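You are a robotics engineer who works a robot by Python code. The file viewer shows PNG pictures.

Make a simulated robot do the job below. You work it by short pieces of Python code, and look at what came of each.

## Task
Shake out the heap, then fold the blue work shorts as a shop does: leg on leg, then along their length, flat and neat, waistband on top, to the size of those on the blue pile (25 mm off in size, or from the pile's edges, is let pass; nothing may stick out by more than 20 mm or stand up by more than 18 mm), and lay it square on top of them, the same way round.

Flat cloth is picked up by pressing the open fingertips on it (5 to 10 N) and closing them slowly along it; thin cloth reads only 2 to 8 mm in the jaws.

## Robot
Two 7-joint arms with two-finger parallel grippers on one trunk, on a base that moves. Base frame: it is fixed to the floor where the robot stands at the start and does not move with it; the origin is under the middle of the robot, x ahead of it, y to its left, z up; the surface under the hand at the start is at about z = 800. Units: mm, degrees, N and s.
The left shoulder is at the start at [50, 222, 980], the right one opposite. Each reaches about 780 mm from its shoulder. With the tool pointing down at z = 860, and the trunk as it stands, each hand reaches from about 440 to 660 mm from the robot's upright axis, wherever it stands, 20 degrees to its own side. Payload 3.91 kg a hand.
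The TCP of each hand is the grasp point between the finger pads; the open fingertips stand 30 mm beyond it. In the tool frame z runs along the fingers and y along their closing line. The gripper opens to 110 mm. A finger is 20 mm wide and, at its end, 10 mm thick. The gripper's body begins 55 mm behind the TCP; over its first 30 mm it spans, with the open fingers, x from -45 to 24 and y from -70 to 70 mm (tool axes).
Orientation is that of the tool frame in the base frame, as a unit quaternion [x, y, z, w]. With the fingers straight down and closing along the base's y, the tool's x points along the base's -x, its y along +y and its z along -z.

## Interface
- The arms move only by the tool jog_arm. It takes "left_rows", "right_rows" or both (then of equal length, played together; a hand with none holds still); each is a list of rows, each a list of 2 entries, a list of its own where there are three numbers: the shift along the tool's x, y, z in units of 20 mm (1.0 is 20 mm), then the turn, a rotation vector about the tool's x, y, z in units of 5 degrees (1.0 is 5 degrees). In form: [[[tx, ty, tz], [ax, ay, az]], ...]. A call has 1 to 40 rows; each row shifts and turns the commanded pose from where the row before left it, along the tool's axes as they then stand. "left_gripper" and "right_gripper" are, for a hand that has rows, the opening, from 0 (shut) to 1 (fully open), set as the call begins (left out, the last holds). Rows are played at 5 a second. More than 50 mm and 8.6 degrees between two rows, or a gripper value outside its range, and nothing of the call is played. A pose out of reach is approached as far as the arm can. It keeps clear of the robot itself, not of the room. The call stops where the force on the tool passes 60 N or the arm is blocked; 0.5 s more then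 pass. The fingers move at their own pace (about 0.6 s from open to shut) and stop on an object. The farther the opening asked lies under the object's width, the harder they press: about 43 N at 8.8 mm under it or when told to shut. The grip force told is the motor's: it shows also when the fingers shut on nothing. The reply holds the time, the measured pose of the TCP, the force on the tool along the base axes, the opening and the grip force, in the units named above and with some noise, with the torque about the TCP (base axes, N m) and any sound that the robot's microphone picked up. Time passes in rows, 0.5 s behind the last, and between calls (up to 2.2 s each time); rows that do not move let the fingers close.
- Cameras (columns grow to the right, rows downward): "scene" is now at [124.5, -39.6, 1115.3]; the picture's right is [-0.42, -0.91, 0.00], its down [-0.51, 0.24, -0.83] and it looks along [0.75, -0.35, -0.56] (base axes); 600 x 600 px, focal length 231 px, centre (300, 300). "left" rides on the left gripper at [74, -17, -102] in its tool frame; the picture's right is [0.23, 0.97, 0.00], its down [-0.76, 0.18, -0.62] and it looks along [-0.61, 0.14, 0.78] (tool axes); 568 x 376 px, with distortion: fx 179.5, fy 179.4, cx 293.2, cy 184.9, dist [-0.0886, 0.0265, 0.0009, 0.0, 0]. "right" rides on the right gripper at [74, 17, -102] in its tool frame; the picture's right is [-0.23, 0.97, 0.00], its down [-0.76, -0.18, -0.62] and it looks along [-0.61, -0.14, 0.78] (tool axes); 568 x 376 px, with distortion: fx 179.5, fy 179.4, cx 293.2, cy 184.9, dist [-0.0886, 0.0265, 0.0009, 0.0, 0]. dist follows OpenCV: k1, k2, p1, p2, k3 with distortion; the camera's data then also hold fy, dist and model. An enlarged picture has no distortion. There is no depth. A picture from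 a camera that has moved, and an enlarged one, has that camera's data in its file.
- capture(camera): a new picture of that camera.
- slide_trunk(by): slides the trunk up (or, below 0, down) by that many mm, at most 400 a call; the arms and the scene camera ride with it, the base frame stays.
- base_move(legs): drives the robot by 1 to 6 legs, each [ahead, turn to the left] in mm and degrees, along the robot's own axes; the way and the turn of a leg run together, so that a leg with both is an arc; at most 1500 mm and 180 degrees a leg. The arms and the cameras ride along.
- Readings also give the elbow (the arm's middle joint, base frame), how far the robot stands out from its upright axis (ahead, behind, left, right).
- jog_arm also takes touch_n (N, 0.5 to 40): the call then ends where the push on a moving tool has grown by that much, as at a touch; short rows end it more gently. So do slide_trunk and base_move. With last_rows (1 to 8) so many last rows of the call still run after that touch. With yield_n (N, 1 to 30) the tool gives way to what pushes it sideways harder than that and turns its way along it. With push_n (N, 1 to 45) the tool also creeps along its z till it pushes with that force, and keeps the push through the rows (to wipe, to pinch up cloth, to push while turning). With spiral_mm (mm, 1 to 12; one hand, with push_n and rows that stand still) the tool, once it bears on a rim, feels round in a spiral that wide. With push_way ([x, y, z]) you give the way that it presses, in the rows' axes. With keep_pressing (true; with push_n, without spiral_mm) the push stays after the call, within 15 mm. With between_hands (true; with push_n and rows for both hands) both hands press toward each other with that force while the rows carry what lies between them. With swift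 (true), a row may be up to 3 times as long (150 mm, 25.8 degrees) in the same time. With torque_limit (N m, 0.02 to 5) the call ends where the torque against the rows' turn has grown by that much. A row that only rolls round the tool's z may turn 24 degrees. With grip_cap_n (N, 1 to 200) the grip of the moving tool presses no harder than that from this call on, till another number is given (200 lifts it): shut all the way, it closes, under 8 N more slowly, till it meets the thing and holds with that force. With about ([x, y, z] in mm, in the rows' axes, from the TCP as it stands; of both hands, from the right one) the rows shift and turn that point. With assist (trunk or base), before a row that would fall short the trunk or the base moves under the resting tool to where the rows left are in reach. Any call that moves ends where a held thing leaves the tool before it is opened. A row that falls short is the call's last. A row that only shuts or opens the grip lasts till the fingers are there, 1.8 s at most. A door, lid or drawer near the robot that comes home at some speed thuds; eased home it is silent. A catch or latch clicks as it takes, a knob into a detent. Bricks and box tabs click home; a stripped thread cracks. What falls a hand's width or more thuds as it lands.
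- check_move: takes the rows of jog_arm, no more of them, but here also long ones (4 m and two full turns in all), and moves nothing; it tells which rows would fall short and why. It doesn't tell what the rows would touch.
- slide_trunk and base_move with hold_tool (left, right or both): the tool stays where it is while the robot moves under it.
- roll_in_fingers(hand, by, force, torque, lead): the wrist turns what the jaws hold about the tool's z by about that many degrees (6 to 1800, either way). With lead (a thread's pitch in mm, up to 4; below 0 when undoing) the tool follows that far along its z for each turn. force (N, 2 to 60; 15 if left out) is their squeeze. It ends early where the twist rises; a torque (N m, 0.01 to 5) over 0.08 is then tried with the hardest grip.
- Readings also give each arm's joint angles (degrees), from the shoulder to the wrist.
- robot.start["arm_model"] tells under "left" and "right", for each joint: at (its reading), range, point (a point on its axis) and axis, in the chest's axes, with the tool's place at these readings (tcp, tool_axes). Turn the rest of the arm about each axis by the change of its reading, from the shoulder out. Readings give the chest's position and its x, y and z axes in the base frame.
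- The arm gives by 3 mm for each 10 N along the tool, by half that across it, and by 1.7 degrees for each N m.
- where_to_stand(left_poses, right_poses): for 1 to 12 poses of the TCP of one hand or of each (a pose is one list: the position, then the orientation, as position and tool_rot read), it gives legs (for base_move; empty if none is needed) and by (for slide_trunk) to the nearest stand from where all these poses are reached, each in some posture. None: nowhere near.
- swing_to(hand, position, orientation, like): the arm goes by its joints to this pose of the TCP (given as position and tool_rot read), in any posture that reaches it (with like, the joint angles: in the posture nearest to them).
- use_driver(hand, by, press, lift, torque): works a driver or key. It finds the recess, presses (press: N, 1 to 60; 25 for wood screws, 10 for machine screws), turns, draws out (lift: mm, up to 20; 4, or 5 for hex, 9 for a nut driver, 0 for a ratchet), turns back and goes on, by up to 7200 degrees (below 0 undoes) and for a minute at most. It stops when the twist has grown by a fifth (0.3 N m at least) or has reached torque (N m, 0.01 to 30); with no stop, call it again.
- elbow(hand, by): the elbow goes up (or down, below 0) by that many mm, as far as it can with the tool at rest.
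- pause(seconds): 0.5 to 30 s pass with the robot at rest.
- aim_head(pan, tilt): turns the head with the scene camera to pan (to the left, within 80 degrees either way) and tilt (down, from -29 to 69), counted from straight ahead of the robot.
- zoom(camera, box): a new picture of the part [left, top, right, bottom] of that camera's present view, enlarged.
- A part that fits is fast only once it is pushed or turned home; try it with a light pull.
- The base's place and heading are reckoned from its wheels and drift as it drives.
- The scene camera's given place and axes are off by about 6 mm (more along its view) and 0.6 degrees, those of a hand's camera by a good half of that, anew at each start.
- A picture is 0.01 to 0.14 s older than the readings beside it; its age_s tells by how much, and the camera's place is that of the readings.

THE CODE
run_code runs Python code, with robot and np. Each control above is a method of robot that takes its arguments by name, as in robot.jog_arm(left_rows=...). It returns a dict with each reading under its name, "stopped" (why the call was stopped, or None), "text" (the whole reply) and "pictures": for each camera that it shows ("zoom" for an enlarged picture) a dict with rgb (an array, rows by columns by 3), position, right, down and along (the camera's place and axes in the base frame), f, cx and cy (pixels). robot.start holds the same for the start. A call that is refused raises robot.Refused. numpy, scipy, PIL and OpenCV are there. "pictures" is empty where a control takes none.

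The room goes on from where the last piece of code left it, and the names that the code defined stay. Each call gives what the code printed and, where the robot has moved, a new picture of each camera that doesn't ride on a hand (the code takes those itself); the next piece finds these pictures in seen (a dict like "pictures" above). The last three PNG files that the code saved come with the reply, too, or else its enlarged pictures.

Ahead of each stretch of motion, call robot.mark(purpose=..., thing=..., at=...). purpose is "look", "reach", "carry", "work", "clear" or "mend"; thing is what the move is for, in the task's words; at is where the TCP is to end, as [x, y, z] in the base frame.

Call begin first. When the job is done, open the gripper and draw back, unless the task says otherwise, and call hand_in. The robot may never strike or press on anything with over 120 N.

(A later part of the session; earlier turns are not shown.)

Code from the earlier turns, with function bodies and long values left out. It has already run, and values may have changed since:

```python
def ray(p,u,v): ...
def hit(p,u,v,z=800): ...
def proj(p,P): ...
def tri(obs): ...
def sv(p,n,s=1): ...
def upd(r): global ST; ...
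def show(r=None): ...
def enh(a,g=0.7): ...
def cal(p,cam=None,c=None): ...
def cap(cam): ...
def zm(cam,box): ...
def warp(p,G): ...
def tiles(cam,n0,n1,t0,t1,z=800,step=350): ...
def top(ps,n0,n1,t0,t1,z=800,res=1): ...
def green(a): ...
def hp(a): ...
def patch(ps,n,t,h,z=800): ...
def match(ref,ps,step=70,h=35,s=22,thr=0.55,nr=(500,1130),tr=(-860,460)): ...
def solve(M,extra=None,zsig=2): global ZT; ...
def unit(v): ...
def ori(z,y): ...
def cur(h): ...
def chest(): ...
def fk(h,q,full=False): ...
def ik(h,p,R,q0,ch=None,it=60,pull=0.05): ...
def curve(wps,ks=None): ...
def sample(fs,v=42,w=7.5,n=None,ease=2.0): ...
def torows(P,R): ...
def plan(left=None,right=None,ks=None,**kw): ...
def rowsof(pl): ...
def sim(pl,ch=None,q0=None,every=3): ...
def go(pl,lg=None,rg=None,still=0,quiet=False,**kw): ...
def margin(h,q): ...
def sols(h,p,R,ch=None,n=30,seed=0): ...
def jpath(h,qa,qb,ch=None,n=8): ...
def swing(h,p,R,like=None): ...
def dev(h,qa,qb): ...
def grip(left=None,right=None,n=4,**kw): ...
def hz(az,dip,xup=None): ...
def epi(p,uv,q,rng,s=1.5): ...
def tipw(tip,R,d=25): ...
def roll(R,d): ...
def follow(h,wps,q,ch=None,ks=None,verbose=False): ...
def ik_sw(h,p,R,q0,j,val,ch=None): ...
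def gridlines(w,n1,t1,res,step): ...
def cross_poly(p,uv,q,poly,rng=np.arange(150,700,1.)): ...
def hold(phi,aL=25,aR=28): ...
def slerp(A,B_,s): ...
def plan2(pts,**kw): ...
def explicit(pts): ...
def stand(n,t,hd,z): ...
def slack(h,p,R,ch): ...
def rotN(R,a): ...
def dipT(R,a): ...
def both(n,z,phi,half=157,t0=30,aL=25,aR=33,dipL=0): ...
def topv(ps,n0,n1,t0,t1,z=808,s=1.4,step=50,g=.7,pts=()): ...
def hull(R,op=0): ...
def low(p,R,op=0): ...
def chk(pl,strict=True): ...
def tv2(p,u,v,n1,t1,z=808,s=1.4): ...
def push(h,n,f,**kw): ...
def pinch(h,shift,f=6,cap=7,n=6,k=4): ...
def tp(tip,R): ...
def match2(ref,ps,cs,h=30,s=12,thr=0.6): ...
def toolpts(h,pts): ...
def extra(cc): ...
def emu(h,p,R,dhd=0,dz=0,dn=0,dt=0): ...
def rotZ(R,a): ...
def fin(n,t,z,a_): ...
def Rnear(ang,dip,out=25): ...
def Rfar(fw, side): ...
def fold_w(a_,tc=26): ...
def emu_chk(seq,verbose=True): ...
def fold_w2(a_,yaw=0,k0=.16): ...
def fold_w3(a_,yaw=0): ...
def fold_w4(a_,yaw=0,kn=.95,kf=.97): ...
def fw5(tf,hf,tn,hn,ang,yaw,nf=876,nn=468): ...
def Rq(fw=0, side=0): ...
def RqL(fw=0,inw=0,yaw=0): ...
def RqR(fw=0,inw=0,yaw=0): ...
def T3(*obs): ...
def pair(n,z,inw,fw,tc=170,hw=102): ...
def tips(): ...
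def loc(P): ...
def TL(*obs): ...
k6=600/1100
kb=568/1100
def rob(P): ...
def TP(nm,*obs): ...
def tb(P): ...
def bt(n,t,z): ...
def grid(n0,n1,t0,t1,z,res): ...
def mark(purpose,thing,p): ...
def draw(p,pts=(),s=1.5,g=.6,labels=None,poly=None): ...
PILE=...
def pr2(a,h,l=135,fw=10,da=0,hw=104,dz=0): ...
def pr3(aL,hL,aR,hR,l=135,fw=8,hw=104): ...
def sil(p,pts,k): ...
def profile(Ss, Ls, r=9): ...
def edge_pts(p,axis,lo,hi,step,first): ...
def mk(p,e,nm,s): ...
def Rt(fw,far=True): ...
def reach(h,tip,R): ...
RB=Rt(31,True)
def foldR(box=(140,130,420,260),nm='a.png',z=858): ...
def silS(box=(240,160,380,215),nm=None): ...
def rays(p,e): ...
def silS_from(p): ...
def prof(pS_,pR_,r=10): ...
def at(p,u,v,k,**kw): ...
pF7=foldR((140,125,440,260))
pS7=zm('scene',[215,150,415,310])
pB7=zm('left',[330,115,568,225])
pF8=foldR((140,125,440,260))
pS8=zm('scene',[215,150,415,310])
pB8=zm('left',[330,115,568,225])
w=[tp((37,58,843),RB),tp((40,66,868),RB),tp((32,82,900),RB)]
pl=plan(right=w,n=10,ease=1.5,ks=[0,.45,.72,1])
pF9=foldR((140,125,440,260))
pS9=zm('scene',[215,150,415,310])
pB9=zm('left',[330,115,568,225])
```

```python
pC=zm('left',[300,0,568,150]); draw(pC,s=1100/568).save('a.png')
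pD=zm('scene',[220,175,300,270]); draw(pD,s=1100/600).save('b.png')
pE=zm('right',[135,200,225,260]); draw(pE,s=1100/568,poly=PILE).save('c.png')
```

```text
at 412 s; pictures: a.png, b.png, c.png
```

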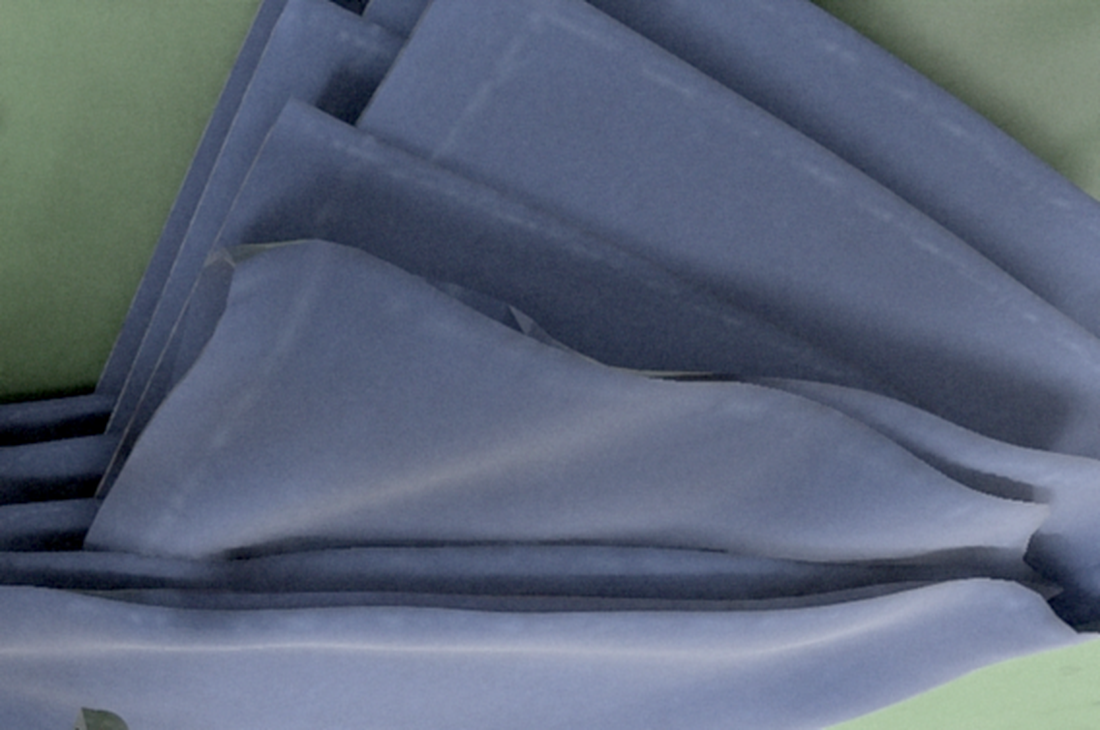

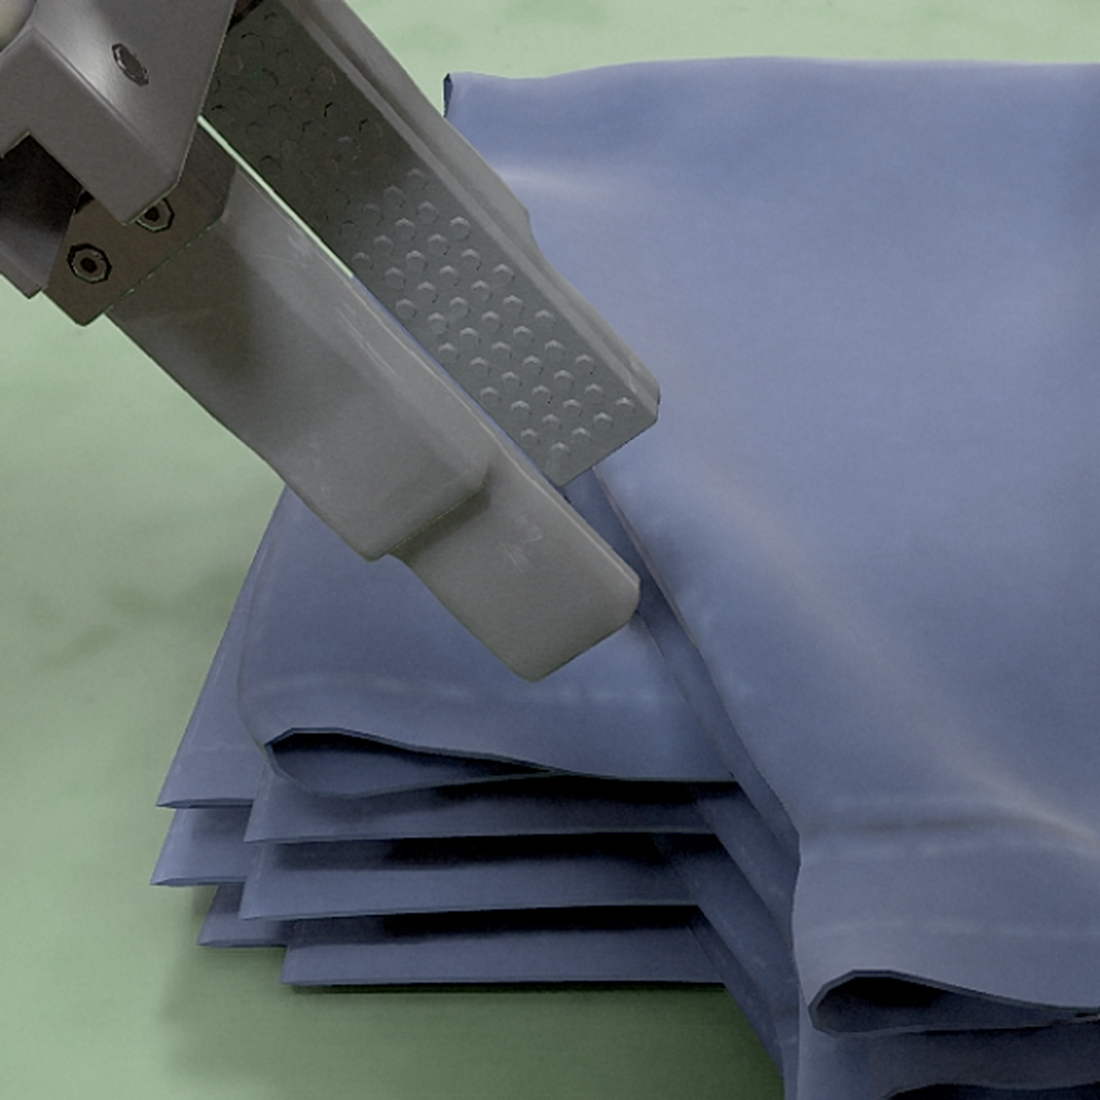

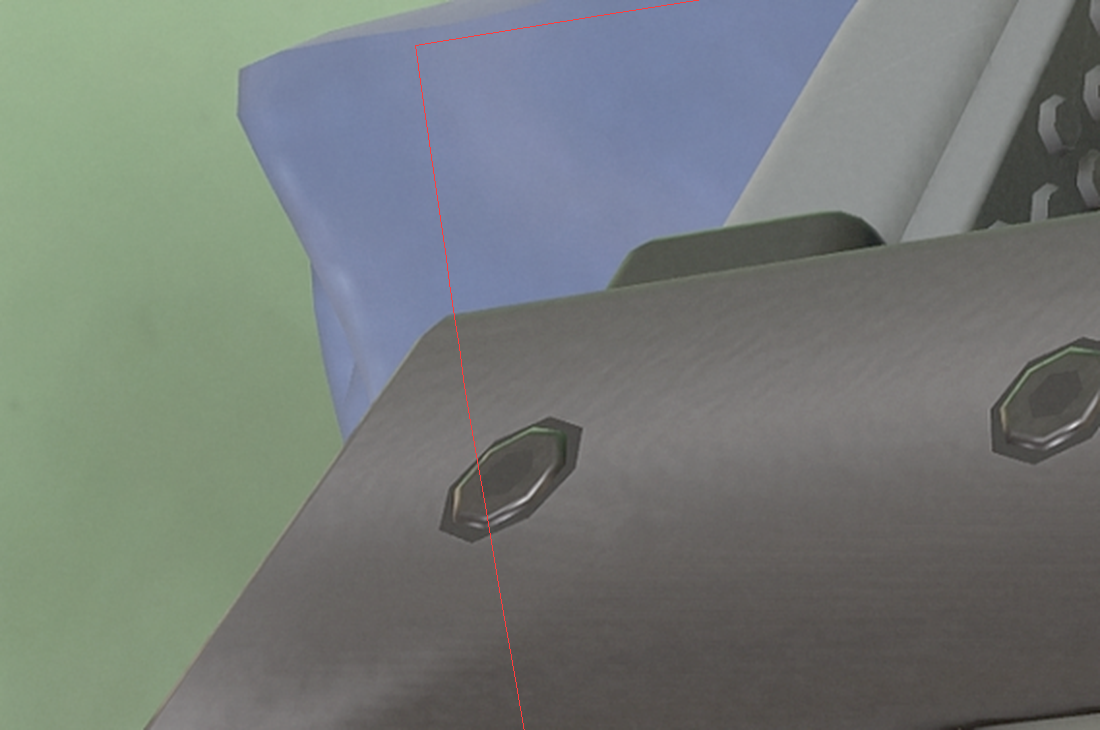

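```python
print('my hem corner',T3((pC,235*kb,262*kb),(pD,268*k6,745*k6)))
print('pile top upper-leg corner',T3((pC,292*kb,98*kb),(pD,245*k6,840*k6)))
print('my left edge z852',[at(pC,u,v,kb,z=853) for u,v in((310,240),(400,266),(500,305),(600,363),(700,373),(800,378),(900,398),(1000,443),(1090,458))])
print('my left edge z848',[at(pC,u,v,kb,z=849) for u,v in((310,240),(500,305),(800,378),(900,398),(1090,458))])
print('scene: my left',[at(pD,u,v,k6,z=853) for u,v in((243,715),(238,680),(250,590),(275,520))])
print('scene: pile corners',at(pD,157,805,k6,z=833),at(pD,150,884,k6,z=817.5),at(pD,198,945,k6,z=802),'| upper leg',at(pD,245,840,k6,z=836),at(pD,241,918,k6,z=820.5),at(pD,280,983,k6,z=805))
print('pile edge in left cam',[at(pC,u,v,kb,z=834) for u,v in((590,0),(800,137),(1090,335))])
```

```text
my hem corner (array([-194.,  278.,  857.]), array([1.2, 1.2]))
pile top upper-leg corner (array([-191.,  288.,  834.]), array([1., 1.]))
my left edge z852 [array([-184.5,  282.7,  853. ]), array([-169.4,  283.1,  853. ]), array([-150.6,  282.3,  853. ]), array([-127.4,  278.9,  853. ]), array([-111.1,  281.9,  853. ]), array([-96. , 285.6, 853. ]), array([-77.8, 287.3, 853. ]), array([-52.6, 285.8, 853. ]), array([-35.9, 287.8, 853. ])]
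my left edge z848 [array([-182.9,  280.5,  849. ]), array([-147.8,  280.1,  849. ]), array([-91.5, 283.5, 849. ]), array([-72.7, 285.3, 849. ]), array([-29.5, 285.8, 849. ])]
scene: my left [array([-178.9,  285.3,  853. ]), array([-169.6,  287.6,  853. ]), array([-144.6,  289.4,  853. ]), array([-124.1,  288.1,  853. ])]
scene: pile corners [-178.3  305.2  833. ] [-181.4  309.9  817.5] [-180.8  305.1  802. ] | upper leg [-191.  287.  836.] [-193.7  290.8  820.5] [-194.   287.3  805. ]
pile edge in left cam [array([-160.4,  307.1,  834. ]), array([-118.8,  302.9,  834. ]), array([-41.9, 294.3, 834. ])]
at 412 s; pictures: none, as the robot has not moved
```

```python
RU=Rt(0,True);RP=RqL(0,8)
wr=[tp((-120,80,925),Rt(18,True)),tp((-272,86,900),Rt(3,True)),tp((-291,88,872),RU),tp((-291,88,848),RU)]
RLc=cur('left')[1]
wl=[tp((-198,238,912),slerp(RLc,RP,.35)),tp((-170,268,898),slerp(RLc,RP,.8)),tp((-159,276,882),RP),tp((-158,276,868),RP)]
pl=plan(left=wl,right=wr,ks=[0,.33,.68,.86,1],v=28,w=6,ease=2.5);sim(pl,every=4);chk(pl)
mark('reach','waistband of the blue work shorts',wr[-1][0])
go(pl,still=1)
print(tips())
pS=zm('scene',[215,170,415,320]); draw(pS,s=1100/600,poly=PILE).save('a.png')
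pR=zm('right',[150,40,480,230]); draw(pR,s=1100/568,poly=PILE).save('b.png')
pL=zm('left',[150,40,480,230]); draw(pL,s=1100/568,poly=PILE).save('c.png')
```

```text
left 0 [-215.  232.  938.] [ 70.  39. -57. 101.  97. -83. -31.] 0.0 0.0 [-380.  553.  988.]
left 4 [-208.  241.  939.] [ 75.  39. -61.  99.  97. -84. -31.] 0.0 0.0 [-375.  553. 1006.]
left 8 [-194.  255.  939.] [ 81.  38. -68.  95.  97. -88. -33.] 0.0 0.0 [-367.  547. 1029.]
left 12 [-174.  272.  930.] [ 87.  36. -75.  89.  96. -90. -36.] 0.0 0.0 [-358.  536. 1051.]
left 16 [-158.  280.  898.] [ 89.  33. -84.  84.  93. -89. -38.] 0.0 0.0 [-350.  521. 1057.]
right 0 [ 16.  82. 923.] [  90.    4.  -81.   41.   65.  -71. -142.] 0.0 0.0 [-326.  -68. 1061.]
right 4 [-54.  80. 944.] [  93.   15.  -83.   66.   70.  -82. -130.] 0.0 0.0 [-333. -124. 1075.]
right 8 [-157.   80.  953.] [  97.   24.  -85.   89.   82.  -91. -117.] 0.0 0.0 [-348. -168. 1093.]
right 12 [-260.   85.  936.] [  99.   28.  -88.  106.   95.  -92. -103.] 0.0 0.0 [-359. -191. 1104.]
right 16 [-291.   88.  878.] [ 96.  29. -95. 111.  94. -86. -99.] 0.0 0.0 [-357. -192. 1085.]
16 rows: every row is in reach
left at [-157.8  280.4  897.8] err [0.2 0.2 0.1] 0.3 F [3.7, 1.2, 1.3] open 35.8 grip 0.1 q [ 79.  30. -68.  83.  84. -99. -38.]
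right at [-291.8   87.8  878.3] err [-0.8 -0.2  0.3] 0.4 F [0.5, -0.3, -1.4] open 88.0 grip 0.2 q [ 83.  28. -80. 111.  87. -98. -99.]
rows 17 t 415.1 stopped None ["left joints allow a turn about the tool's z of: [130.0, -210.0]", "right joints allow a turn about the tool's z of: [270.0, -70.0]", 'stops so far: 1']
[array([-157.87916074,  276.12681154,  868.10313247]), array([-291.80087577,   87.98351895,  848.30060037])]
at 415 s; pictures: scene, a.png, b.png, c.png
```

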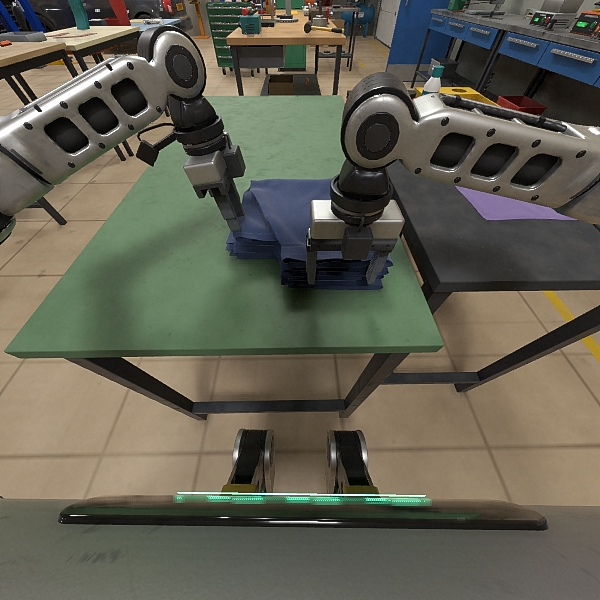

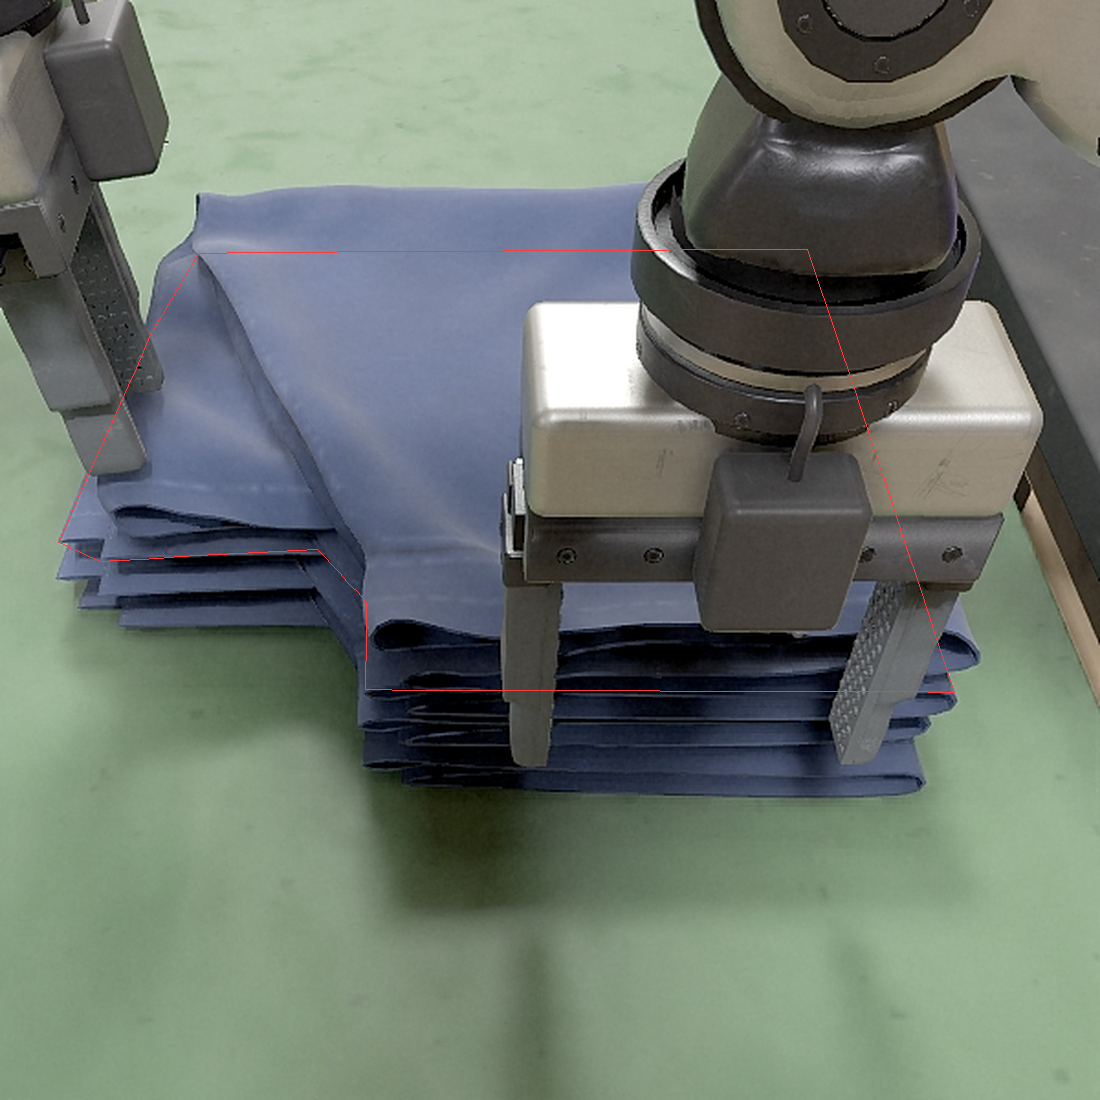

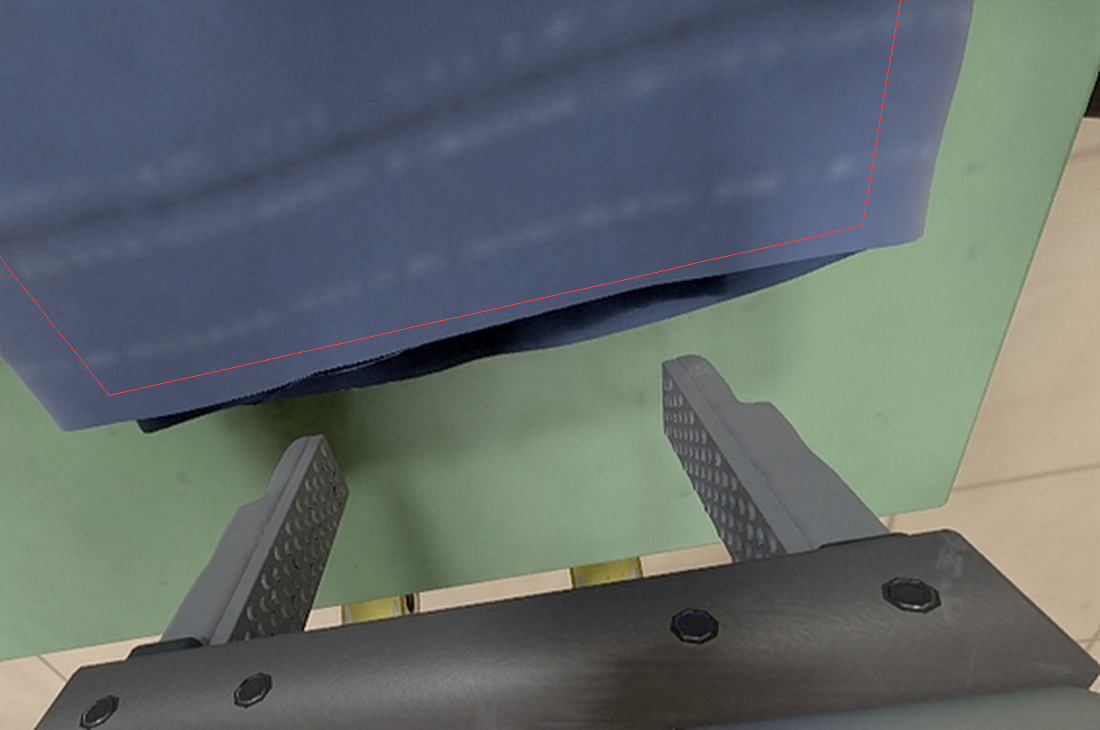

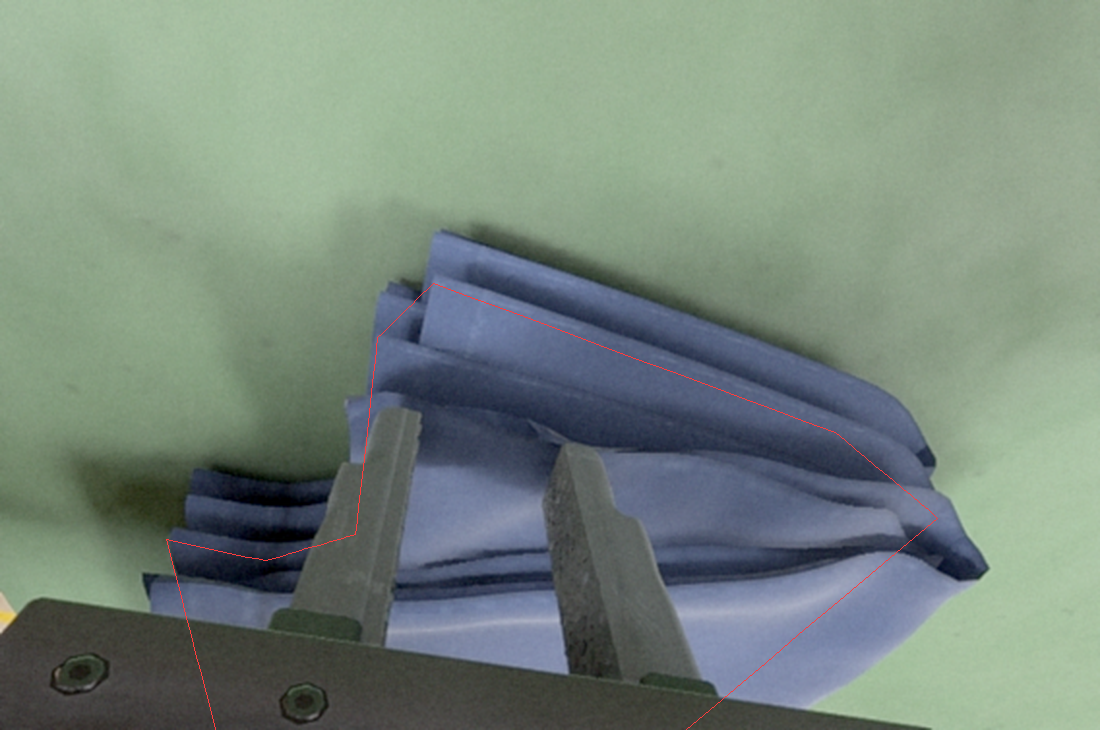

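```python
print('before',[at(pR,u,v,kb,z=851)[:2] for u,v in((147,432),(300,397),(430,375),(560,345),(680,313),(780,287),(850,257))])
w=tp((-268,88,847.6),RU)
pl=plan(right=[w],n=7,ease=1.5);chk(pl)
mark('work','waistband of the blue work shorts, squared',w[0]);go(pl,touch_n=7,still=1)
w=tp((-158,277,859),RP)
pl=plan(left=[w],n=3,ease=1);mark('work','leg of the blue work shorts, pressed flat',w[0]);go(pl)
push('left',5,8)
print(tips())
pS=zm('scene',[215,170,415,320]); draw(pS,s=1100/600,poly=PILE).save('a.png')
pR=zm('right',[150,40,480,230]); draw(pR,s=1100/568,poly=PILE).save('b.png')
pL=zm('left',[150,40,480,230]); draw(pL,s=1100/568,poly=PILE).save('c.png')
```

```text
before [array([-271.5,  177.5]), array([-271.3,  133.1]), array([-273.,   99.]), array([-272.7,   66.6]), array([-271.4,   38.8]), array([-270.6,   17.1]), array([-267.5,    3.1])]
7 rows: every row is in reach
right at [-267.4   87.8  878.2] err [ 0.6 -0.2  0.6] 0.3 F [-1.0, -2.1, 2.5] open 88.0 grip 0.0 q [  84.   27.  -80.  105.   86.  -98. -104.]
rows 8 t 416.9 stopped None ["right joints allow a turn about the tool's z of: [280.0, -60.0]", 'stops so far: 1']
left at [-157.8  280.9  889. ] err [ 0.2 -0.3  0.3] 0.4 F [1.6, 0.7, -0.5] open 35.8 grip 0.0 q [ 78.  30. -68.  84.  83. -98. -38.]
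rows 3 t 417.8 stopped None ["left joints allow a turn about the tool's z of: [130.0, -210.0]", 'stops so far: 1']
push left [-158.3  279.8  880.8] [0.94, 0.66, 3.24] [-0.4, 0.2, 8.0] None
[array([-158.03048558,  275.75149459,  851.07649631]), array([-268.16010185,   87.69672141,  848.30024005])]
at 419 s; pictures: scene, a.png, b.png, c.png
```

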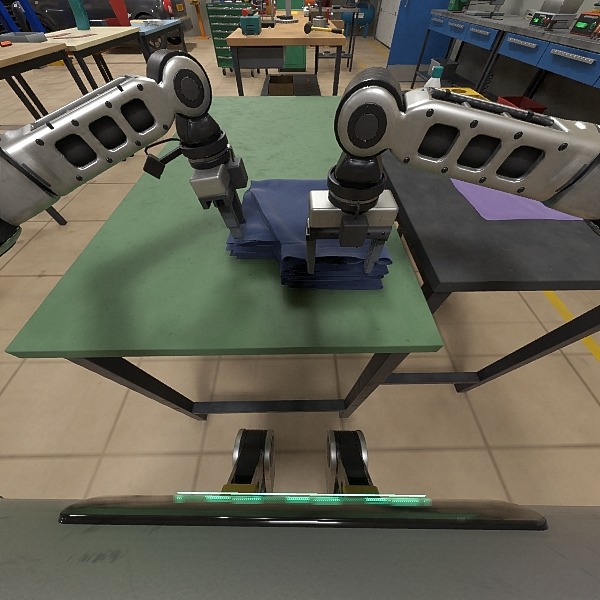

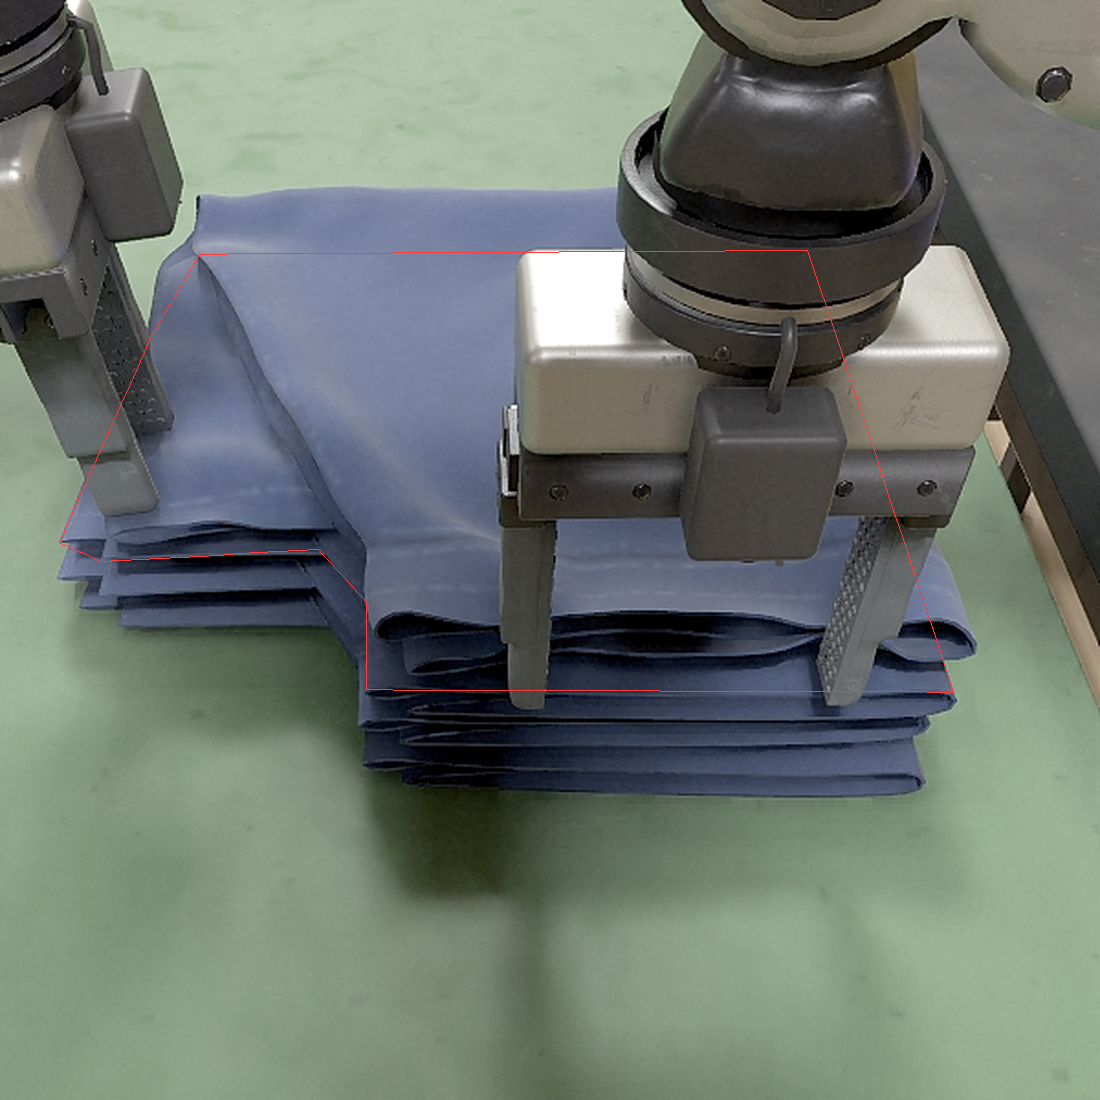

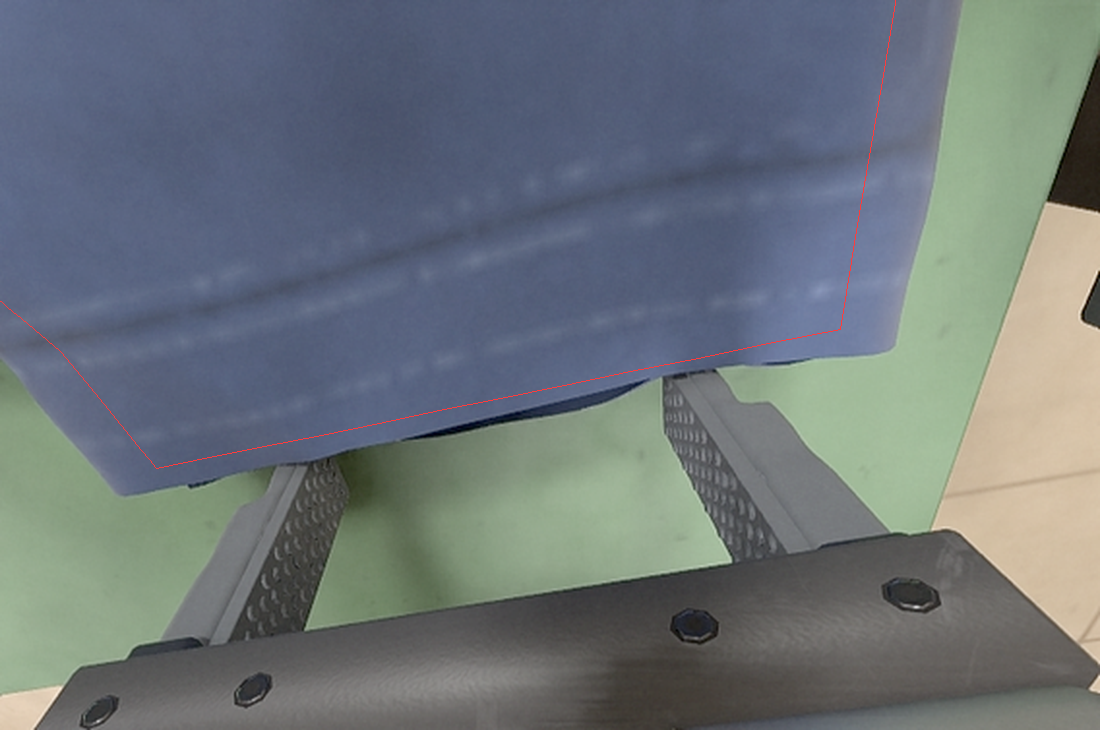

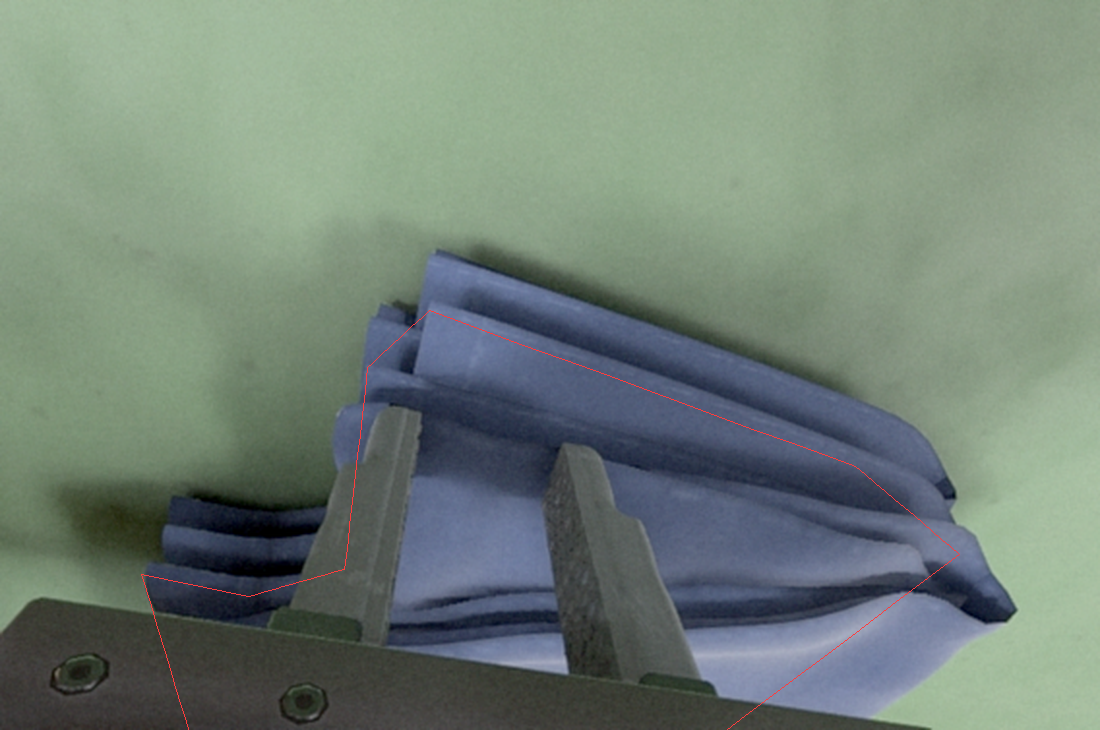

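```python
p0,R0=cur('left')
pl=plan(left=[(p0+[0,8,0],R0)],n=4,ease=1.2)
mark('work','leg of the blue work shorts, smoothed',p0+[0,8,0]);go(pl,push_n=6)
pL_,RL_=cur('left');pR_,RR_=cur('right')
wl=[(pL_+[0,4,30],RL_),(np.array([-150,350,985.]),RqL(0,12))]
wr=[(pR_+[-20,0,12],RR_),(np.array([-335,45,985.]),Rt(8,True))]
pl=plan(left=wl,right=wr,ks=[0,.3,1],v=22,w=5,ease=2.5);sim(pl,every=4);chk(pl)
mark('clear','blue work shorts',wr[-1][0]);go(pl,lg=1,rg=1,still=3)
pS=zm('scene',[215,150,415,310]); draw(pS,s=1100/600,poly=PILE).save('a.png')
pR=cap('right'); draw(pR,s=1100/568,poly=PILE).save('b.png')
pL=cap('left'); draw(pL,s=1100/568,poly=PILE).save('c.png')
```

```text
left at [-158.3  285.3  880.6] err [ 0.  -2.5 -0.2] 0.6 F [4.6, -1.0, 6.6] open 35.8 grip 0.0 q [ 77.  32. -68.  84.  82. -97. -38.]
rows 4 t 420.2 stopped None ["left joints allow a turn about the tool's z of: [130.0, -210.0]", 'stops so far: 1']
left 0 [-158.  285.  881.] [ 79.  32. -70.  84.  84. -96. -38.] 0.0 0.0 [-353.  519. 1011.]
left 4 [-157.  298.  932.] [ 88.  34. -75.  83.  92. -97. -39.] 0.0 0.0 [-354.  528. 1054.]
left 8 [-151.  341.  978.] [ 96.  39. -79.  80. 100. -98. -46.] 0.0 0.0 [-370.  550. 1086.]
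left 10 [-150.  350.  985.] [ 98.  40. -81.  79. 103. -97. -48.] 0.0 0.0 [-374.  555. 1094.]
right 0 [-268.   87.  878.] [  86.   27.  -83.  105.   88.  -97. -104.] 0.0 0.0 [-354. -186. 1038.]
right 4 [-302.   83.  908.] [ 95.  30. -87. 114.  95. -93. -98.] 0.0 0.0 [-361. -199. 1079.]
right 8 [-330.   52.  972.] [108.  38. -86. 123. 103. -94. -95.] 0.0 0.0 [-393. -233. 1132.]
right 10 [-335.   45.  985.] [111.  39. -87. 125. 105. -93. -95.] 0.0 0.0 [-402. -239. 1146.]
10 rows: every row is in reach
left at [-149.   351.8  981.5] err [ 1.   1.8 -3.5] 0.4 F [2.7, 0.9, -1.0] open 109.8 grip 0.0 q [  88.   38.  -66.   79.   93. -105.  -47.]
right at [-335.    45.6  984.4] err [-0.   0.6 -0.6] 0.0 F [-0.9, -0.1, 0.7] open 109.8 grip 0.0 q [ 101.   38.  -77.  125.  101. -101.  -93.]
rows 13 t 422.9 stopped None ['left_mean force: [2.12, 0.84, -0.82]', 'right_mean force: [-0.78, -0.06, 0.65]', "left joints allow a turn about the tool's z of: [120.0, -220.0]", "right joints allow a turn about the tool's z of: [270.0, -80.0]", 'stops so far: 1']
at 423 s; pictures: scene, a.png, b.png, c.png
```

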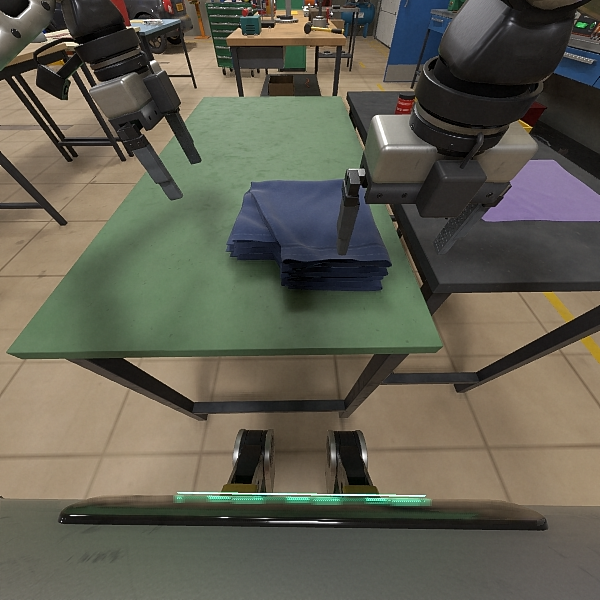

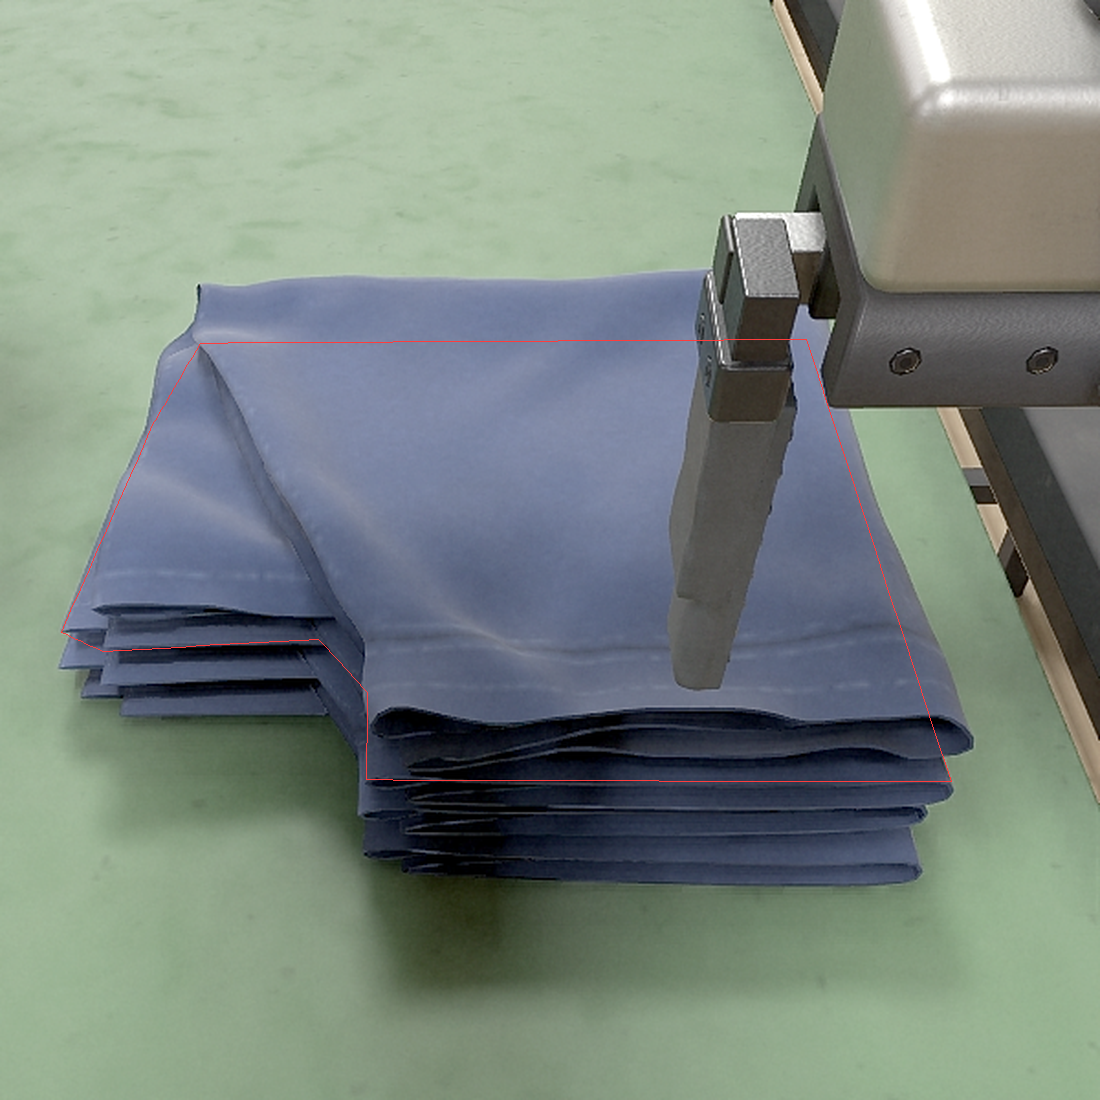

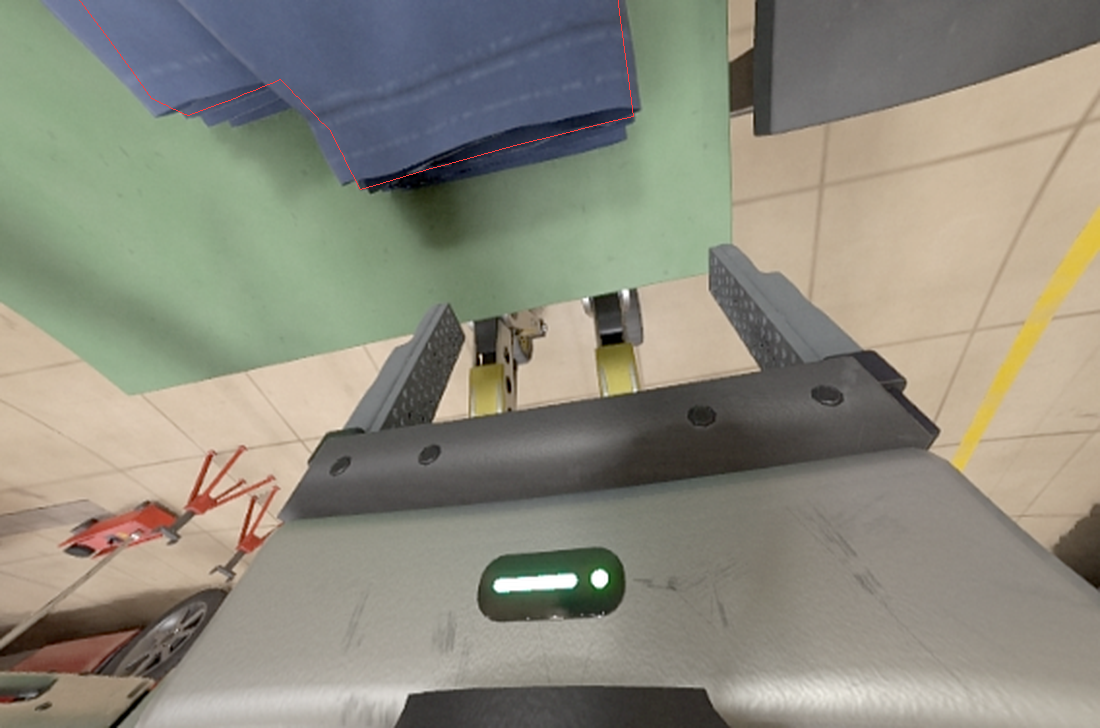

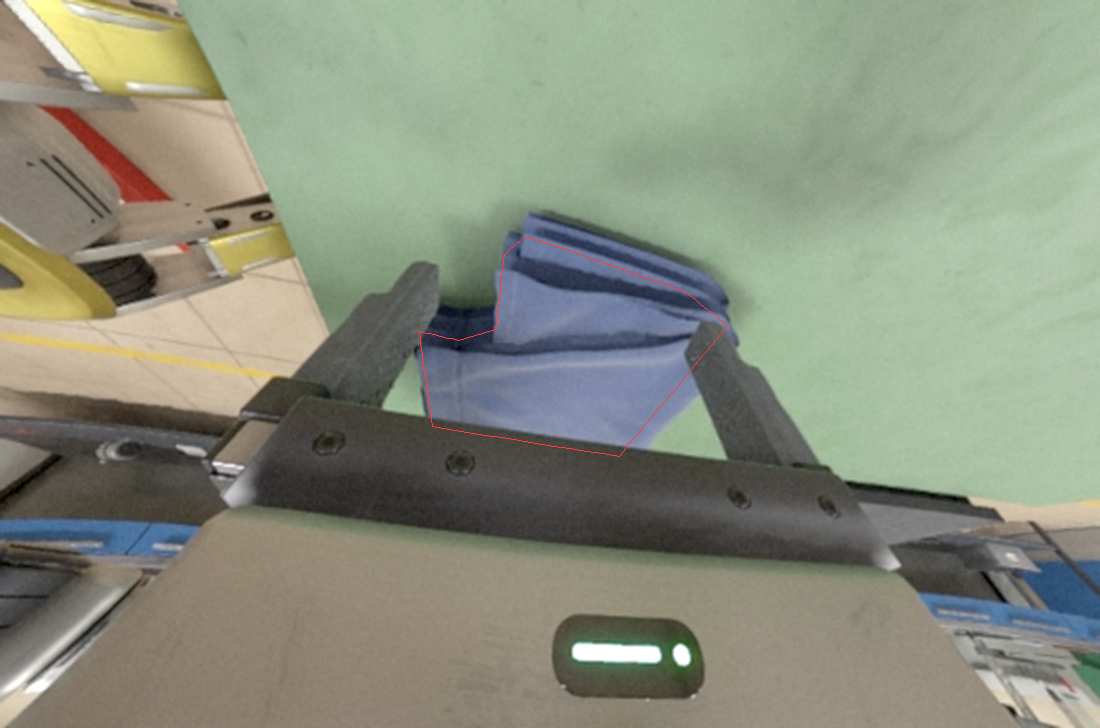

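```python
pR=zm('right',[150,0,350,110]); draw(pR,s=1100/568).save('b.png')
pL=zm('left',[205,100,385,235]); draw(pL,s=1100/568).save('c.png')
pS=zm('scene',[215,150,415,310]); draw(pS,s=1100/600).save('a.png')
e=edge_pts(pR,0,60,500,20,False)
def silh(p):
    o=tb(p['position']);P=np.array([o+d*(870-o[2])/d[2] for _,d in rays(p,silS_from(p))]);P=P[(P[:,0]>-30)&(P[:,0]<45)];P=P[np.argsort(P[:,1])]
    return [round(float(np.interp(l,P[:,1],P[:,0])),1) for l in range(70,261,30)]
print('fold outline before',silh(pS9));print('fold outline now   ',silh(pS))
print(tb(pR['position']).round(0),tb(pL['position']).round(0))
```

```text
fold outline before [11.8, 6.0, 6.1, 7.1, 8.1, 8.1, 1.2]
fold outline now    [11.6, 6.1, 6.0, 7.3, 8.3, 8.2, 1.1]
[-281.   31. 1097.] [-168.  445. 1061.]
at 423 s; pictures: b.png, c.png, a.png
```

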